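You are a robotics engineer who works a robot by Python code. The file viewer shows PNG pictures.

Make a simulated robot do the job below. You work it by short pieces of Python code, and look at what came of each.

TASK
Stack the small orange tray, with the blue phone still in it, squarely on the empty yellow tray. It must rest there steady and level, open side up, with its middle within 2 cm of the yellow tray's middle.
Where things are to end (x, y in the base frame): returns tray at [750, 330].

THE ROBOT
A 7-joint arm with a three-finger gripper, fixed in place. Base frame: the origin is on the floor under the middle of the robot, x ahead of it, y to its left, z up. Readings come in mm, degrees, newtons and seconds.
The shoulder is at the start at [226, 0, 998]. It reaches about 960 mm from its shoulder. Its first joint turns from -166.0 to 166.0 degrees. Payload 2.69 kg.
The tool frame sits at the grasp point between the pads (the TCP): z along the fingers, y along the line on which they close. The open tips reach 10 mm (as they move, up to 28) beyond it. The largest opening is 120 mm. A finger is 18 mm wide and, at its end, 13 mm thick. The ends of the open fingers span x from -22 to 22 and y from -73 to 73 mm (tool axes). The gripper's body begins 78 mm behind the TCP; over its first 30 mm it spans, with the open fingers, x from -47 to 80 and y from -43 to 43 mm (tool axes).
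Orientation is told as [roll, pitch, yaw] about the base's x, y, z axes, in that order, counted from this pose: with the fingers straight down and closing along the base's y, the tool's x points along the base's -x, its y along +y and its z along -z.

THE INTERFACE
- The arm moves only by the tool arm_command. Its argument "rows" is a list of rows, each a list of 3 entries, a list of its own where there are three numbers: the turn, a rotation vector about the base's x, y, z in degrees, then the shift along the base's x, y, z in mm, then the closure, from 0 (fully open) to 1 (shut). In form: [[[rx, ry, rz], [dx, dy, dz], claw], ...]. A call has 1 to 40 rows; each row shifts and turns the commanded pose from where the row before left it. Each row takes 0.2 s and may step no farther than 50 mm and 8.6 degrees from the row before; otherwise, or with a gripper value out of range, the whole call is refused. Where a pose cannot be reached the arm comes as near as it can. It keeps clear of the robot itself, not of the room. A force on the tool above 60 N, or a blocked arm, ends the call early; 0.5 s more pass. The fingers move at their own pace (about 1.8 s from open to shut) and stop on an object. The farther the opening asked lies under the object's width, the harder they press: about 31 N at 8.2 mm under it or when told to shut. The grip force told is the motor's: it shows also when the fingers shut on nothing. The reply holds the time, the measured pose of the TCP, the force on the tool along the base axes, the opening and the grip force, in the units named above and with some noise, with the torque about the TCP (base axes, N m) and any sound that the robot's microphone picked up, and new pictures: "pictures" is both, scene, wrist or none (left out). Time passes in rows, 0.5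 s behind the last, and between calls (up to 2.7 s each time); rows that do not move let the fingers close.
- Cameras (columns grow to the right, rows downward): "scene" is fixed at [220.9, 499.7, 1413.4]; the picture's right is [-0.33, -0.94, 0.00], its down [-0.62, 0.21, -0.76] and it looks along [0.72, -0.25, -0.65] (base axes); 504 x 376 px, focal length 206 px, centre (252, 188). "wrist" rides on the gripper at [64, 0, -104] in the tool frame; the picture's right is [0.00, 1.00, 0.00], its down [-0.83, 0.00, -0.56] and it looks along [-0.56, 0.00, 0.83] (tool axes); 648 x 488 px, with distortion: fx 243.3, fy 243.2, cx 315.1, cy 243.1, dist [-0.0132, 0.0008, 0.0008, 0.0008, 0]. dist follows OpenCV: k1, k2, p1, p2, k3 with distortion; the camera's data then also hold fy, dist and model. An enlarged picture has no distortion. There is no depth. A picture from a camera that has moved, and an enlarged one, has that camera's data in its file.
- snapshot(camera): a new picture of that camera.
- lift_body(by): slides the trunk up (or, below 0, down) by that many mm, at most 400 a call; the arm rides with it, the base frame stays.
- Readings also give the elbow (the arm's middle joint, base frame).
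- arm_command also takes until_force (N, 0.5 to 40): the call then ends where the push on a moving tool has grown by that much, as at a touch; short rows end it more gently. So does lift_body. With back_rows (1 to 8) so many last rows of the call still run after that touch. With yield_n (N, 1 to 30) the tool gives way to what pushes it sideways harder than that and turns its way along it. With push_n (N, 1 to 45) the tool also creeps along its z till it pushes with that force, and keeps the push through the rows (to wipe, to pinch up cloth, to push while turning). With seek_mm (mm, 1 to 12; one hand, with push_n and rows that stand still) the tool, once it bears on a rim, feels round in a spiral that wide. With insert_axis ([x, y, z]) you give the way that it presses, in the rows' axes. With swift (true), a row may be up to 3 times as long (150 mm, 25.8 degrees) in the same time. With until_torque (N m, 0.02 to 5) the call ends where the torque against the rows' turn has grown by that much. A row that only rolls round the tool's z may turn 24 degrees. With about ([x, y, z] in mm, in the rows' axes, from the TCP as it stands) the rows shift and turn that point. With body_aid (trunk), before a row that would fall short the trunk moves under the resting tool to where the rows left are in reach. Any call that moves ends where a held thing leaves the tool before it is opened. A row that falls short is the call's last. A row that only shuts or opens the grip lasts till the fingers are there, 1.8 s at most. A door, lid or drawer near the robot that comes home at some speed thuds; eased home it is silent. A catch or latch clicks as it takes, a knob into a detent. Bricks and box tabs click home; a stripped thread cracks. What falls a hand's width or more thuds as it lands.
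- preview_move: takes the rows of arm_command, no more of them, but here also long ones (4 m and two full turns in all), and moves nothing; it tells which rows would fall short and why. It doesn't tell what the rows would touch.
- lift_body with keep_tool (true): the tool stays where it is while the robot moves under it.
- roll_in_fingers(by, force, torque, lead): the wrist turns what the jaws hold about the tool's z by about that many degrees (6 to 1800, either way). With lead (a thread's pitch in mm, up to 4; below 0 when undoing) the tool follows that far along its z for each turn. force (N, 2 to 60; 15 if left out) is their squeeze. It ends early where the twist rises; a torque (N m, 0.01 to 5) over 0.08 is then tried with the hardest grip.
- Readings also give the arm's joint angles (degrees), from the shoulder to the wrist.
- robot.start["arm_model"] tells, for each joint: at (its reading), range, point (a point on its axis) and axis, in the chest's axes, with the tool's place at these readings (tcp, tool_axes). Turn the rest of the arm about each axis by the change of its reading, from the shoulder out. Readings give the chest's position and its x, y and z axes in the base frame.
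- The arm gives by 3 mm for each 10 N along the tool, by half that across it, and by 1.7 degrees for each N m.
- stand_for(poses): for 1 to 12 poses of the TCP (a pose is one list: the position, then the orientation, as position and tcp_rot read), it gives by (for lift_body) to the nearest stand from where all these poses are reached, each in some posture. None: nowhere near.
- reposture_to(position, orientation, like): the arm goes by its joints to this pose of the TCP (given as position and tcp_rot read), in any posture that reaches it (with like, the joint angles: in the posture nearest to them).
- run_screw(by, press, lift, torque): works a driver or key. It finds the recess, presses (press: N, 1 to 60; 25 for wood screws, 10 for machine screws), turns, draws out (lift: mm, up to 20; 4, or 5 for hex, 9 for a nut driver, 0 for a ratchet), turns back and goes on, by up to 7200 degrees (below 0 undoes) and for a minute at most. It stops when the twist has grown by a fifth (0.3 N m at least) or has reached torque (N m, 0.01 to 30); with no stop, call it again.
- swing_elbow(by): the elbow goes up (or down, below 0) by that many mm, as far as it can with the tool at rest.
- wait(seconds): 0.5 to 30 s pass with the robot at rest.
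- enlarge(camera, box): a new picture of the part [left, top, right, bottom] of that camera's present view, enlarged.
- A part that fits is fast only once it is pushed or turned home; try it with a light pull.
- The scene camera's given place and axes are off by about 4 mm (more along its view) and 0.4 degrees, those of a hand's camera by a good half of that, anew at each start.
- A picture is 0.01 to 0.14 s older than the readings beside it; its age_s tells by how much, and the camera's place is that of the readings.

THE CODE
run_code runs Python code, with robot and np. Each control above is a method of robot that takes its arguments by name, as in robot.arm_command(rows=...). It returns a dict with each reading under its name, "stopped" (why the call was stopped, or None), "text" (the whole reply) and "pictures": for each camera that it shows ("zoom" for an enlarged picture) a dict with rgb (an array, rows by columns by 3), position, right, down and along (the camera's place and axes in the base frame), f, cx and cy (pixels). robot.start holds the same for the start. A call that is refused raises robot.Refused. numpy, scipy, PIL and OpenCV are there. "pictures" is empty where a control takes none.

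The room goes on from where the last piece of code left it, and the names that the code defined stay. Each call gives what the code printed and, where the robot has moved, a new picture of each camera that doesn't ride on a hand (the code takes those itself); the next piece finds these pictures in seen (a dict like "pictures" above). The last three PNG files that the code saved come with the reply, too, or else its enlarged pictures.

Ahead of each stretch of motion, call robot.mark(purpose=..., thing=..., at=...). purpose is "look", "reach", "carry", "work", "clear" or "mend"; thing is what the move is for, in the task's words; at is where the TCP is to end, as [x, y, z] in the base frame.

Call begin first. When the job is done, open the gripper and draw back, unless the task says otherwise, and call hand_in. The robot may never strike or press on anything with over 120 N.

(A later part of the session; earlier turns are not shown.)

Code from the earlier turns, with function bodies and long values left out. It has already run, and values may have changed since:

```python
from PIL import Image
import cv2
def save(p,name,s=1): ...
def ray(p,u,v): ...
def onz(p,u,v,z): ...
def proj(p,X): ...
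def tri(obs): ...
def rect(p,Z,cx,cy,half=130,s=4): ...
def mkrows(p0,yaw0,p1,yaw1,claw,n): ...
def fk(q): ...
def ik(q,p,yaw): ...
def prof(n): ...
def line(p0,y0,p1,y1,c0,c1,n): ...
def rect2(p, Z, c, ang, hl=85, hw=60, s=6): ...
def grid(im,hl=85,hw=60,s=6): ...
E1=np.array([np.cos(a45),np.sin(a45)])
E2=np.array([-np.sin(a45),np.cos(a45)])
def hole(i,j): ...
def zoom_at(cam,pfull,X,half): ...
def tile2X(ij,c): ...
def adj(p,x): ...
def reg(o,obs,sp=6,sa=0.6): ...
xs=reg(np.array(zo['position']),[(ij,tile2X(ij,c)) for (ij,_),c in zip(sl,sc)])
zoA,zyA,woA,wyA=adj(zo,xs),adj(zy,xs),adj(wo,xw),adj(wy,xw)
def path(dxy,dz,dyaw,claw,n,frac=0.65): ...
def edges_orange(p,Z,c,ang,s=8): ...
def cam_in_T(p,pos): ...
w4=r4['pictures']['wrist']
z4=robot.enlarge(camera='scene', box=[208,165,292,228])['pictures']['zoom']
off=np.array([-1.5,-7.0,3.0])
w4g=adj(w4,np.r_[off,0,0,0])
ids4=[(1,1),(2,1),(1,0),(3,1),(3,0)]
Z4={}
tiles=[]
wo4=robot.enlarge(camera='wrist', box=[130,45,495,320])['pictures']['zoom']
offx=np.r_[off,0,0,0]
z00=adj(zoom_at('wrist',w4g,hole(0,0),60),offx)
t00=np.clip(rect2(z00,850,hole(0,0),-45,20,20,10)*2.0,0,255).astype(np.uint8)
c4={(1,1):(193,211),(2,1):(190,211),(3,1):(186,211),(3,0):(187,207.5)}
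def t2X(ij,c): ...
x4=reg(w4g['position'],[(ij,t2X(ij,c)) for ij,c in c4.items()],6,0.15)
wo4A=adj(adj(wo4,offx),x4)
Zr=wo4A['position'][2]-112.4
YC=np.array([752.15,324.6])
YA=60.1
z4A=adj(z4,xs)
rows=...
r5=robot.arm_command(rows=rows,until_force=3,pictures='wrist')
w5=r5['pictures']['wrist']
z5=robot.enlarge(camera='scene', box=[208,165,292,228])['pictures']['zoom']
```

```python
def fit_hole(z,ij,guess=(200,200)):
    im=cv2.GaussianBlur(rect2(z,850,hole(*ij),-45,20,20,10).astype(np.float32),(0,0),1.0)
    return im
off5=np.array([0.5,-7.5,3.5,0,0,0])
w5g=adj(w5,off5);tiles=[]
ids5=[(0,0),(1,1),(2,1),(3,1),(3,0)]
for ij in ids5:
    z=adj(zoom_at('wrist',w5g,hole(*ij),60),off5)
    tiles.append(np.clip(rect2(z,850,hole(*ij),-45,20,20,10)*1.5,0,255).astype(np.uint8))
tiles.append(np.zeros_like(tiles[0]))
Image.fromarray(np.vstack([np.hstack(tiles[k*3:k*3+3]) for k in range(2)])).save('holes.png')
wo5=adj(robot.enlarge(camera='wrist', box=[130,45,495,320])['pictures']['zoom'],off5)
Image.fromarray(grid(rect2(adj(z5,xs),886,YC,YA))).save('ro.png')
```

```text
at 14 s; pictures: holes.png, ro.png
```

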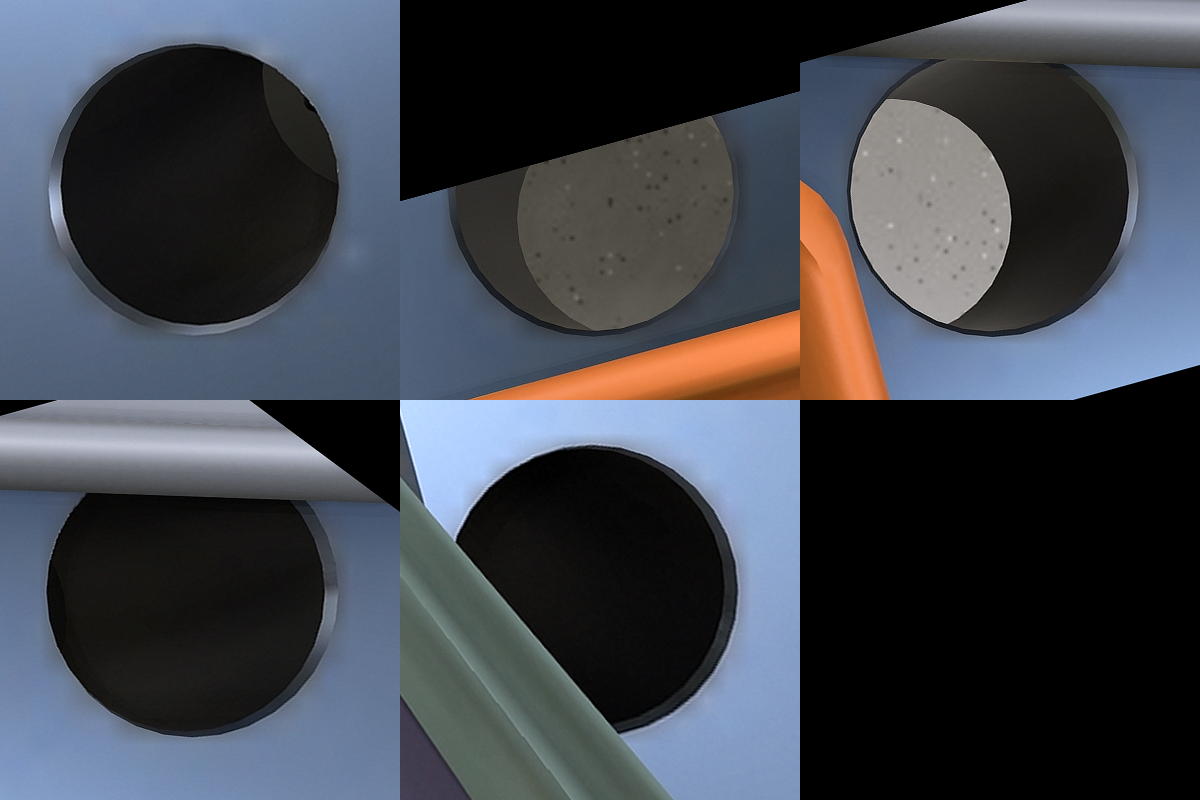

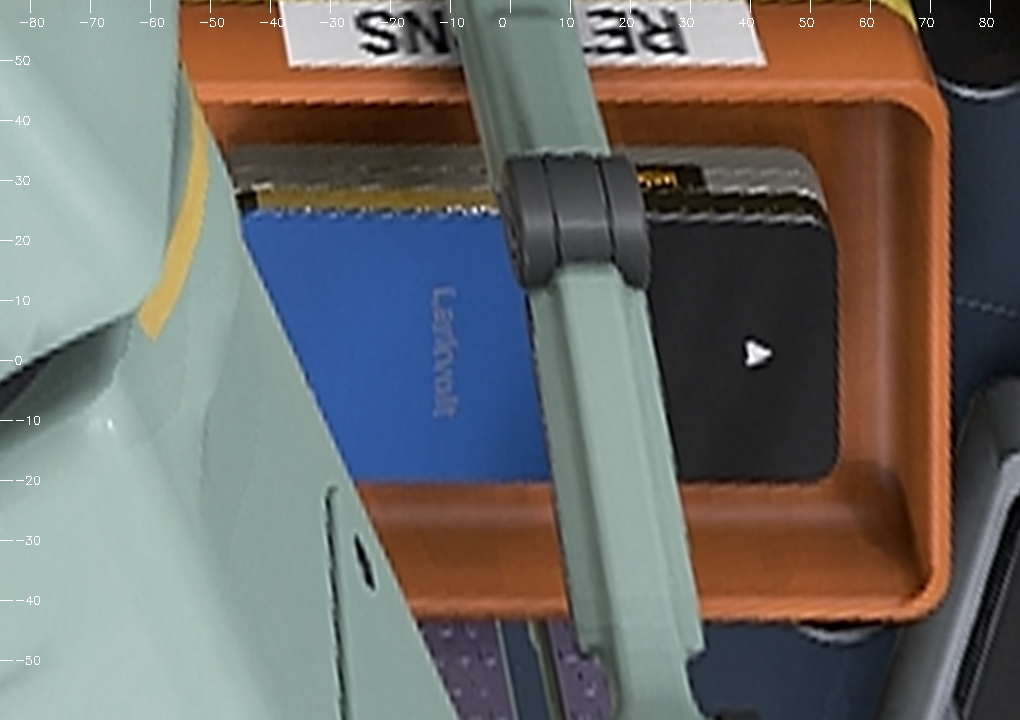

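```python
c5={(0,0):(194,189.5),(1,1):(194,191),(2,1):(193,191.5),(3,1):(192,192),(3,0):(193,190)}
x5=reg(w5g['position'],[(ij,t2X(ij,c)) for ij,c in c5.items()],6,0.15)
wo5A=adj(wo5,x5);print(wo5A['position'])
Zr5=wo5A['position'][2]-112.4
print(Zr5,edges_orange(wo5A,Zr5,YC,YA))
z5b=robot.enlarge(camera='scene', box=[222,190,262,220])['pictures']['zoom'];save(z5b,'z5b.png',2)
```

```text
[-0.25 -1.14  0.13  0.02 -0.02  0.02] rms 0.041207152027494434
[785.55 381.86 998.13]
885.7273484426919 {'v+': (np.float64(45.37), np.float64(0.16), np.float64(0.02)), 'v-': (np.float64(-43.92), np.float64(0.14), np.float64(0.05)), 'u+': (np.float64(73.47), np.float64(-0.12), np.float64(0.0)), 'u-': (np.float64(-65.88), np.float64(0.24), np.float64(0.05))}
at 14 s; pictures: z5b.png
```

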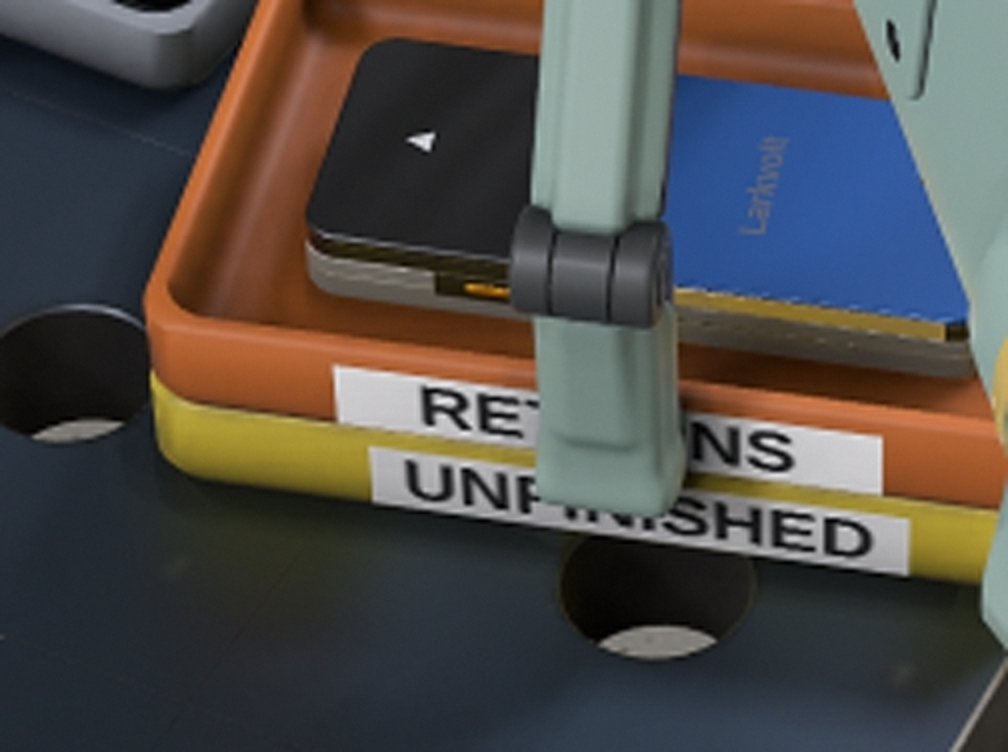

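```python
robot.mark(purpose='carry',thing='small orange tray',at=[754,334.7,890.3])
r6=robot.arm_command(rows=[[[0,0,0],[0.8,-0.45,0],0.33],[[0,0,0],[0,0,-0.5],0.33]],pictures='wrist')
print(r6['text'])
w6=r6['pictures']['wrist']
def locate(wf,ids):
    # register the hand camera on the hole grid by matching against the tiles of the last view
    o=np.r_[wo5A['position']-wf['position'],0,0,0];g=adj(wf,o);obs=[]
    for ij in ids:
        z=adj(zoom_at('wrist',g,hole(*ij),60),o)
        t=np.clip(rect2(z,850,hole(*ij),-45,20,20,10)*1.5,0,255).astype(np.uint8)
        ref=tiles[ids5.index(ij)]
        G=lambda a:cv2.GaussianBlur(cv2.cvtColor(a,cv2.COLOR_RGB2GRAY),(0,0),1.5).astype(np.float32)
        m=cv2.matchTemplate(G(t),G(ref)[35:-35,35:-35],cv2.TM_CCOEFF_NORMED);_,v,_,l=cv2.minMaxLoc(m)
        c=np.array(c5[ij])+np.array(l)-35;print(ij,c,round(v,3));obs.append((ij,t2X(ij,c)))
    return o,reg(g['position'],obs,6,0.1)
o6,x6=locate(w6,[(0,0),(2,1),(3,1),(3,0)])
wo6=adj(adj(robot.enlarge(camera='wrist', box=[130,45,495,320])['pictures']['zoom'],o6),x6)
Zr6=wo6['position'][2]-112.4
print(Zr6,edges_orange(wo6,Zr6,YC,YA))
z6=robot.enlarge(camera='scene', box=[222,190,262,220])['pictures']['zoom'];save(z6,'z6.png',2)
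```

```text
t: 14.1
position: [753.6, 334.8, 892.1]
tcp_rot: [-0.2, -0.1, -119.8]
ft_force: [-0.5, -0.4, 1.3]
wrist_torque: [0.02, 0.05, 0.0]
width: 89.8
gripper_force: 28.9
joint angles: [-66.3, 97.5, 80.3, 67.5, -93.3, -102.0, 117.7]
elbow: [401.0, 313.4, 1047.9]
joints allow a turn about the tool's z of: [50.0, -290.0]
trunk travel left (down, up): [-575.0, 38.0]
chest position: [125.7, -0.6, 997.2]
chest axes: [[1.0, 0.0, 0.0], [0.0, 1.0, 0.0], [0.0, 0.0, 1.0]]
(0, 0) [190.  203.5] 0.999
(2, 1) [191.  202.5] 0.991
(3, 1) [190 201] 0.988
(3, 0) [193 198] 0.983
[ 0.61 -0.47 -0.04 -0.01 -0.04 -0.05] rms 0.10615504516931276
885.683149481641 {'v+': (np.float64(44.66), np.float64(0.18), np.float64(0.02)), 'v-': (np.float64(-44.55), np.float64(0.11), np.float64(0.06)), 'u+': (np.float64(73.49), np.float64(-0.11), np.float64(0.01)), 'u-': (np.float64(-65.73), np.float64(0.23), np.float64(0.07))}
at 14 s; pictures: scene, z6.png
```

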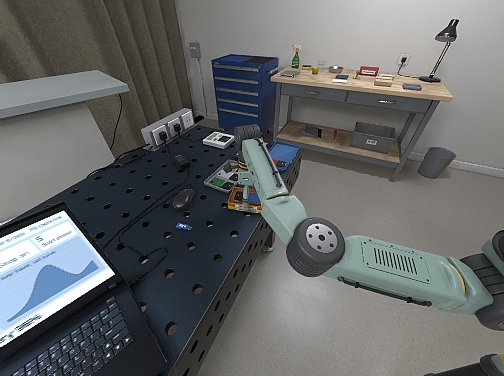

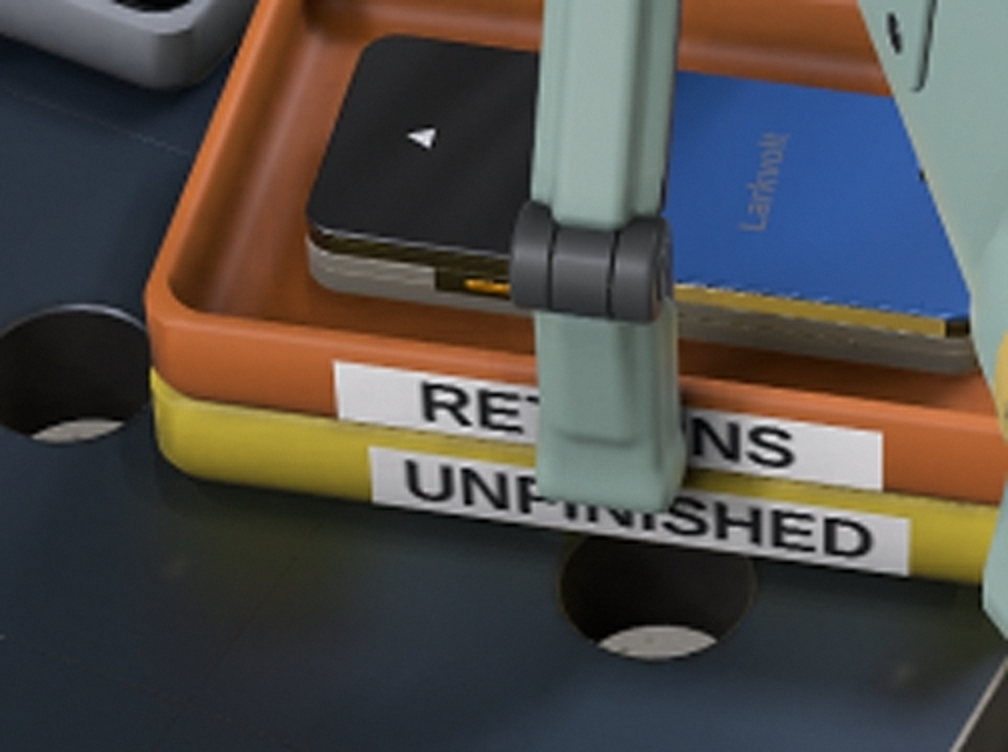

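```python
robot.mark(purpose='clear',thing='small orange tray',at=[754,335,1020])
rows=[[[0,0,0],[0,0,0],0.1]]+line([0,0,0],0,[0,0,130],0,0.0,0.0,8)
r7=robot.arm_command(rows=rows,pictures='wrist')
print(r7['text'])
w7=r7['pictures']['wrist'];save(w7,'w7.png',1.5)
z7=robot.enlarge(camera='scene', box=[208,165,292,228])['pictures']['zoom'];save(z7,'z7.png',2)
wo7=robot.enlarge(camera='wrist', box=[190,45,440,233])['pictures']['zoom'];save(wo7,'wo7.png',1.5)
```

```text
t: 16.7
position: [753.5, 333.1, 1021.6]
tcp_rot: [0.0, -0.1, -119.9]
ft_force: [-1.2, 0.6, 0.0]
wrist_torque: [-0.02, 0.01, 0.0]
width: 120.0
gripper_force: 0.1
joint angles: [-60.0, 107.4, 74.7, 53.1, -95.6, -112.4, 123.3]
elbow: [426.0, 278.2, 1116.2]
joints allow a turn about the tool's z of: [40.0, -300.0]
trunk travel left (down, up): [-575.0, 38.0]
chest position: [127.0, 0.4, 998.8]
chest axes: [[1.0, 0.0, 0.0], [0.0, 1.0, 0.0001], [0.0, -0.0001, 1.0]]
at 17 s; pictures: scene, w7.png, z7.png, wo7.png
```

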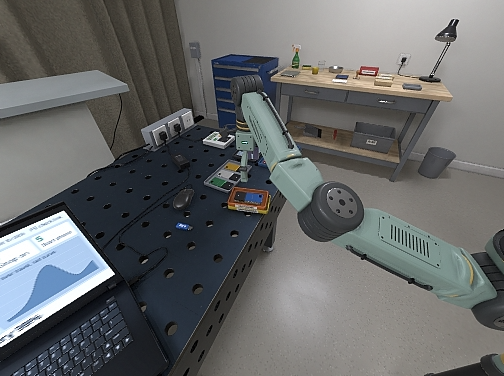

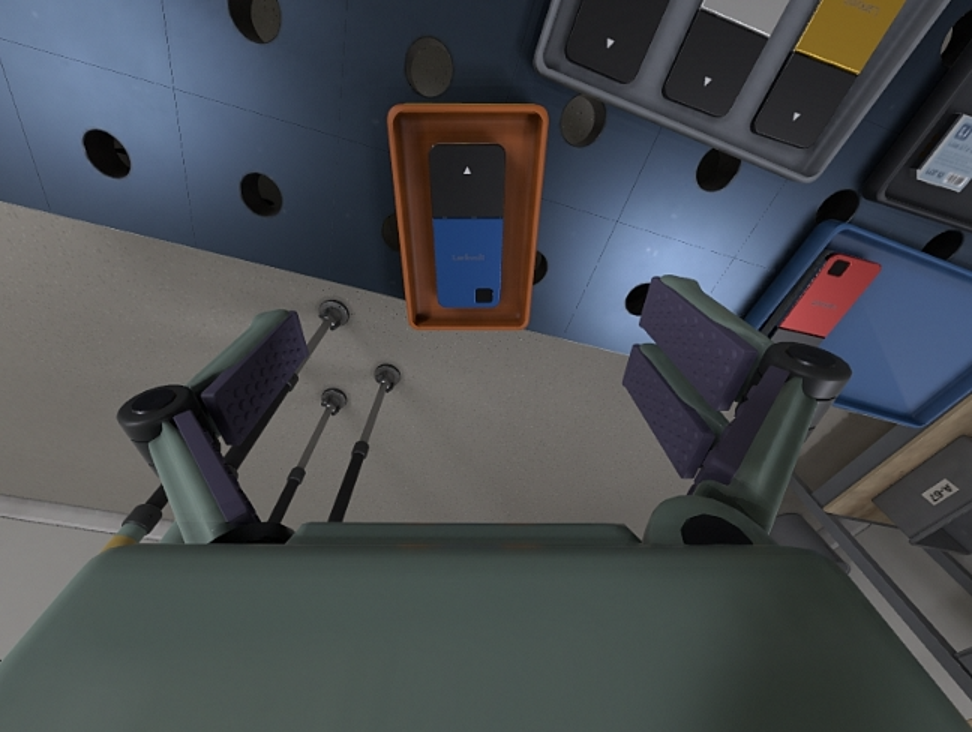

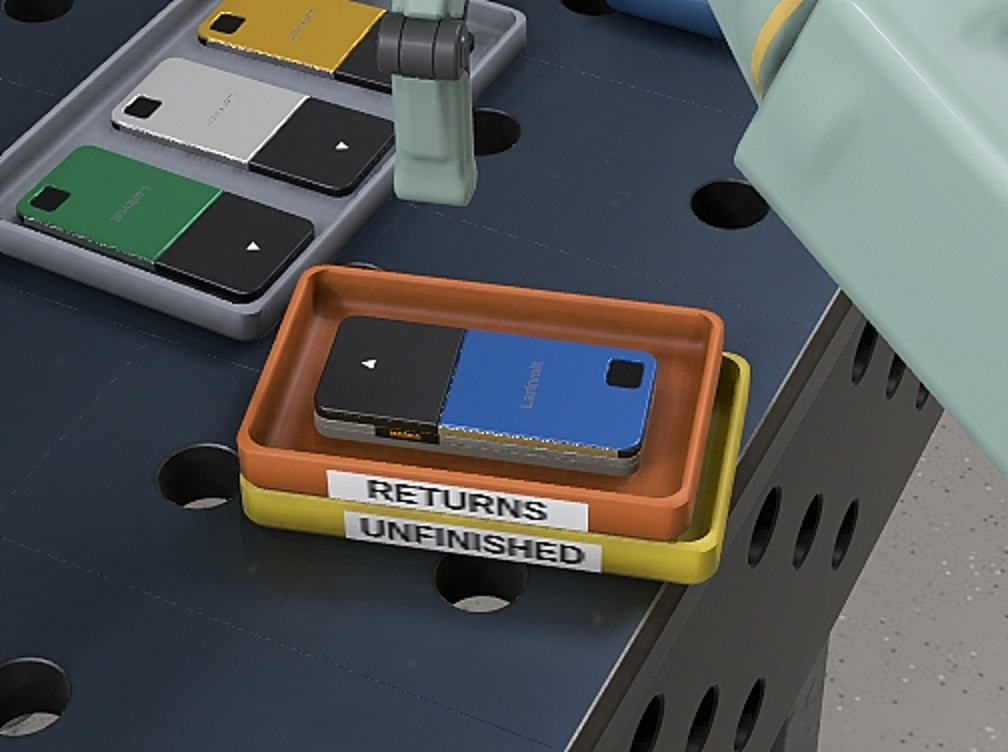

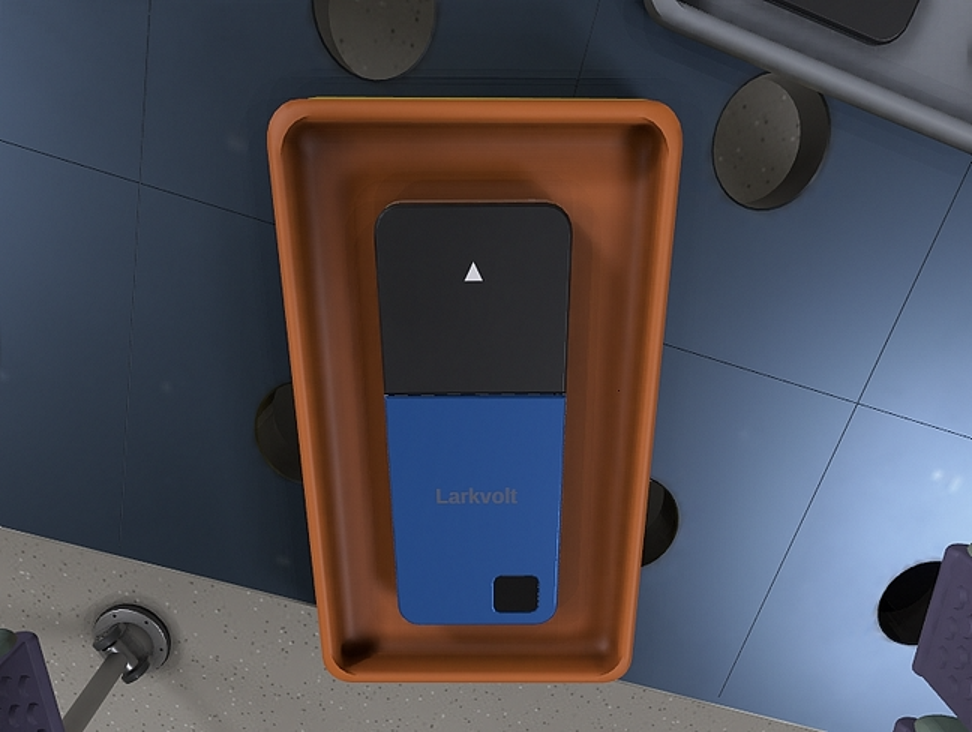

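```python
robot.wait(seconds=2)
z8=robot.enlarge(camera='scene', box=[208,165,292,228])['pictures']['zoom']
G=lambda p:cv2.cvtColor(np.asarray(p['rgb']).astype(np.uint8),cv2.COLOR_RGB2GRAY).astype(np.float32)[130:300,115:380]
print('drift px',cv2.phaseCorrelate(G(z7),G(z8)))
Image.fromarray(grid(rect2(adj(z8,xs),886,YC,YA))).save('ro.png')
```

```text
drift px ((0.0048155454817901955, -0.008923403300812538), 0.9976583253601451)
at 19 s; pictures: scene, ro.png
```

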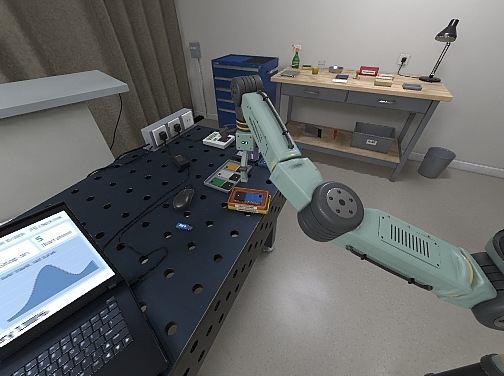

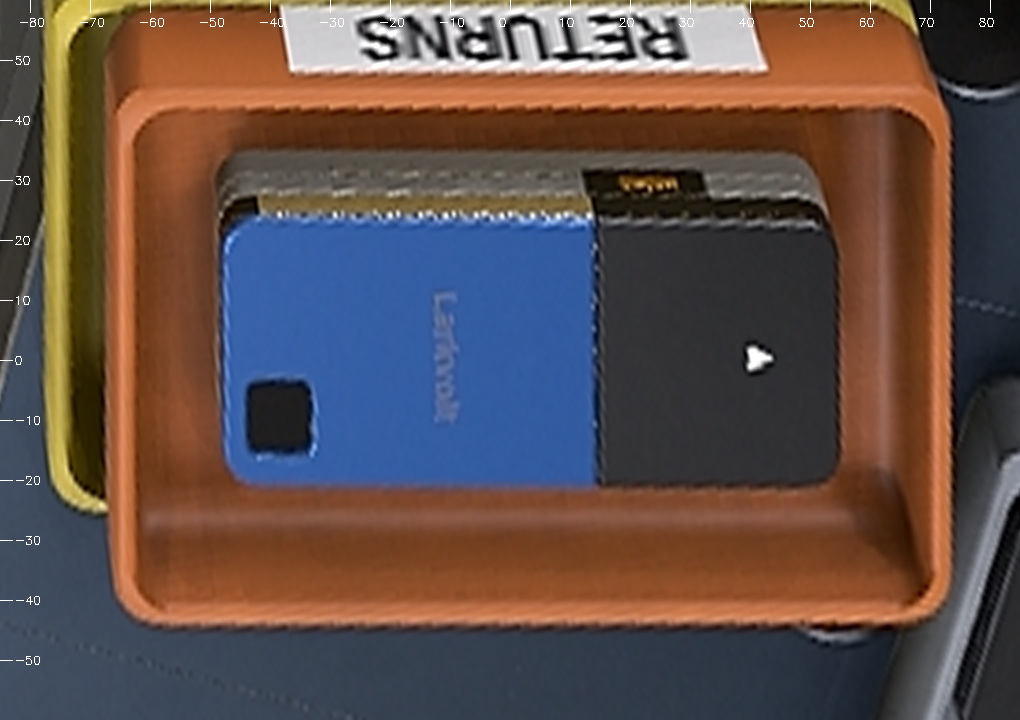

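Request:
hand_in()

```text
Handed in.
```

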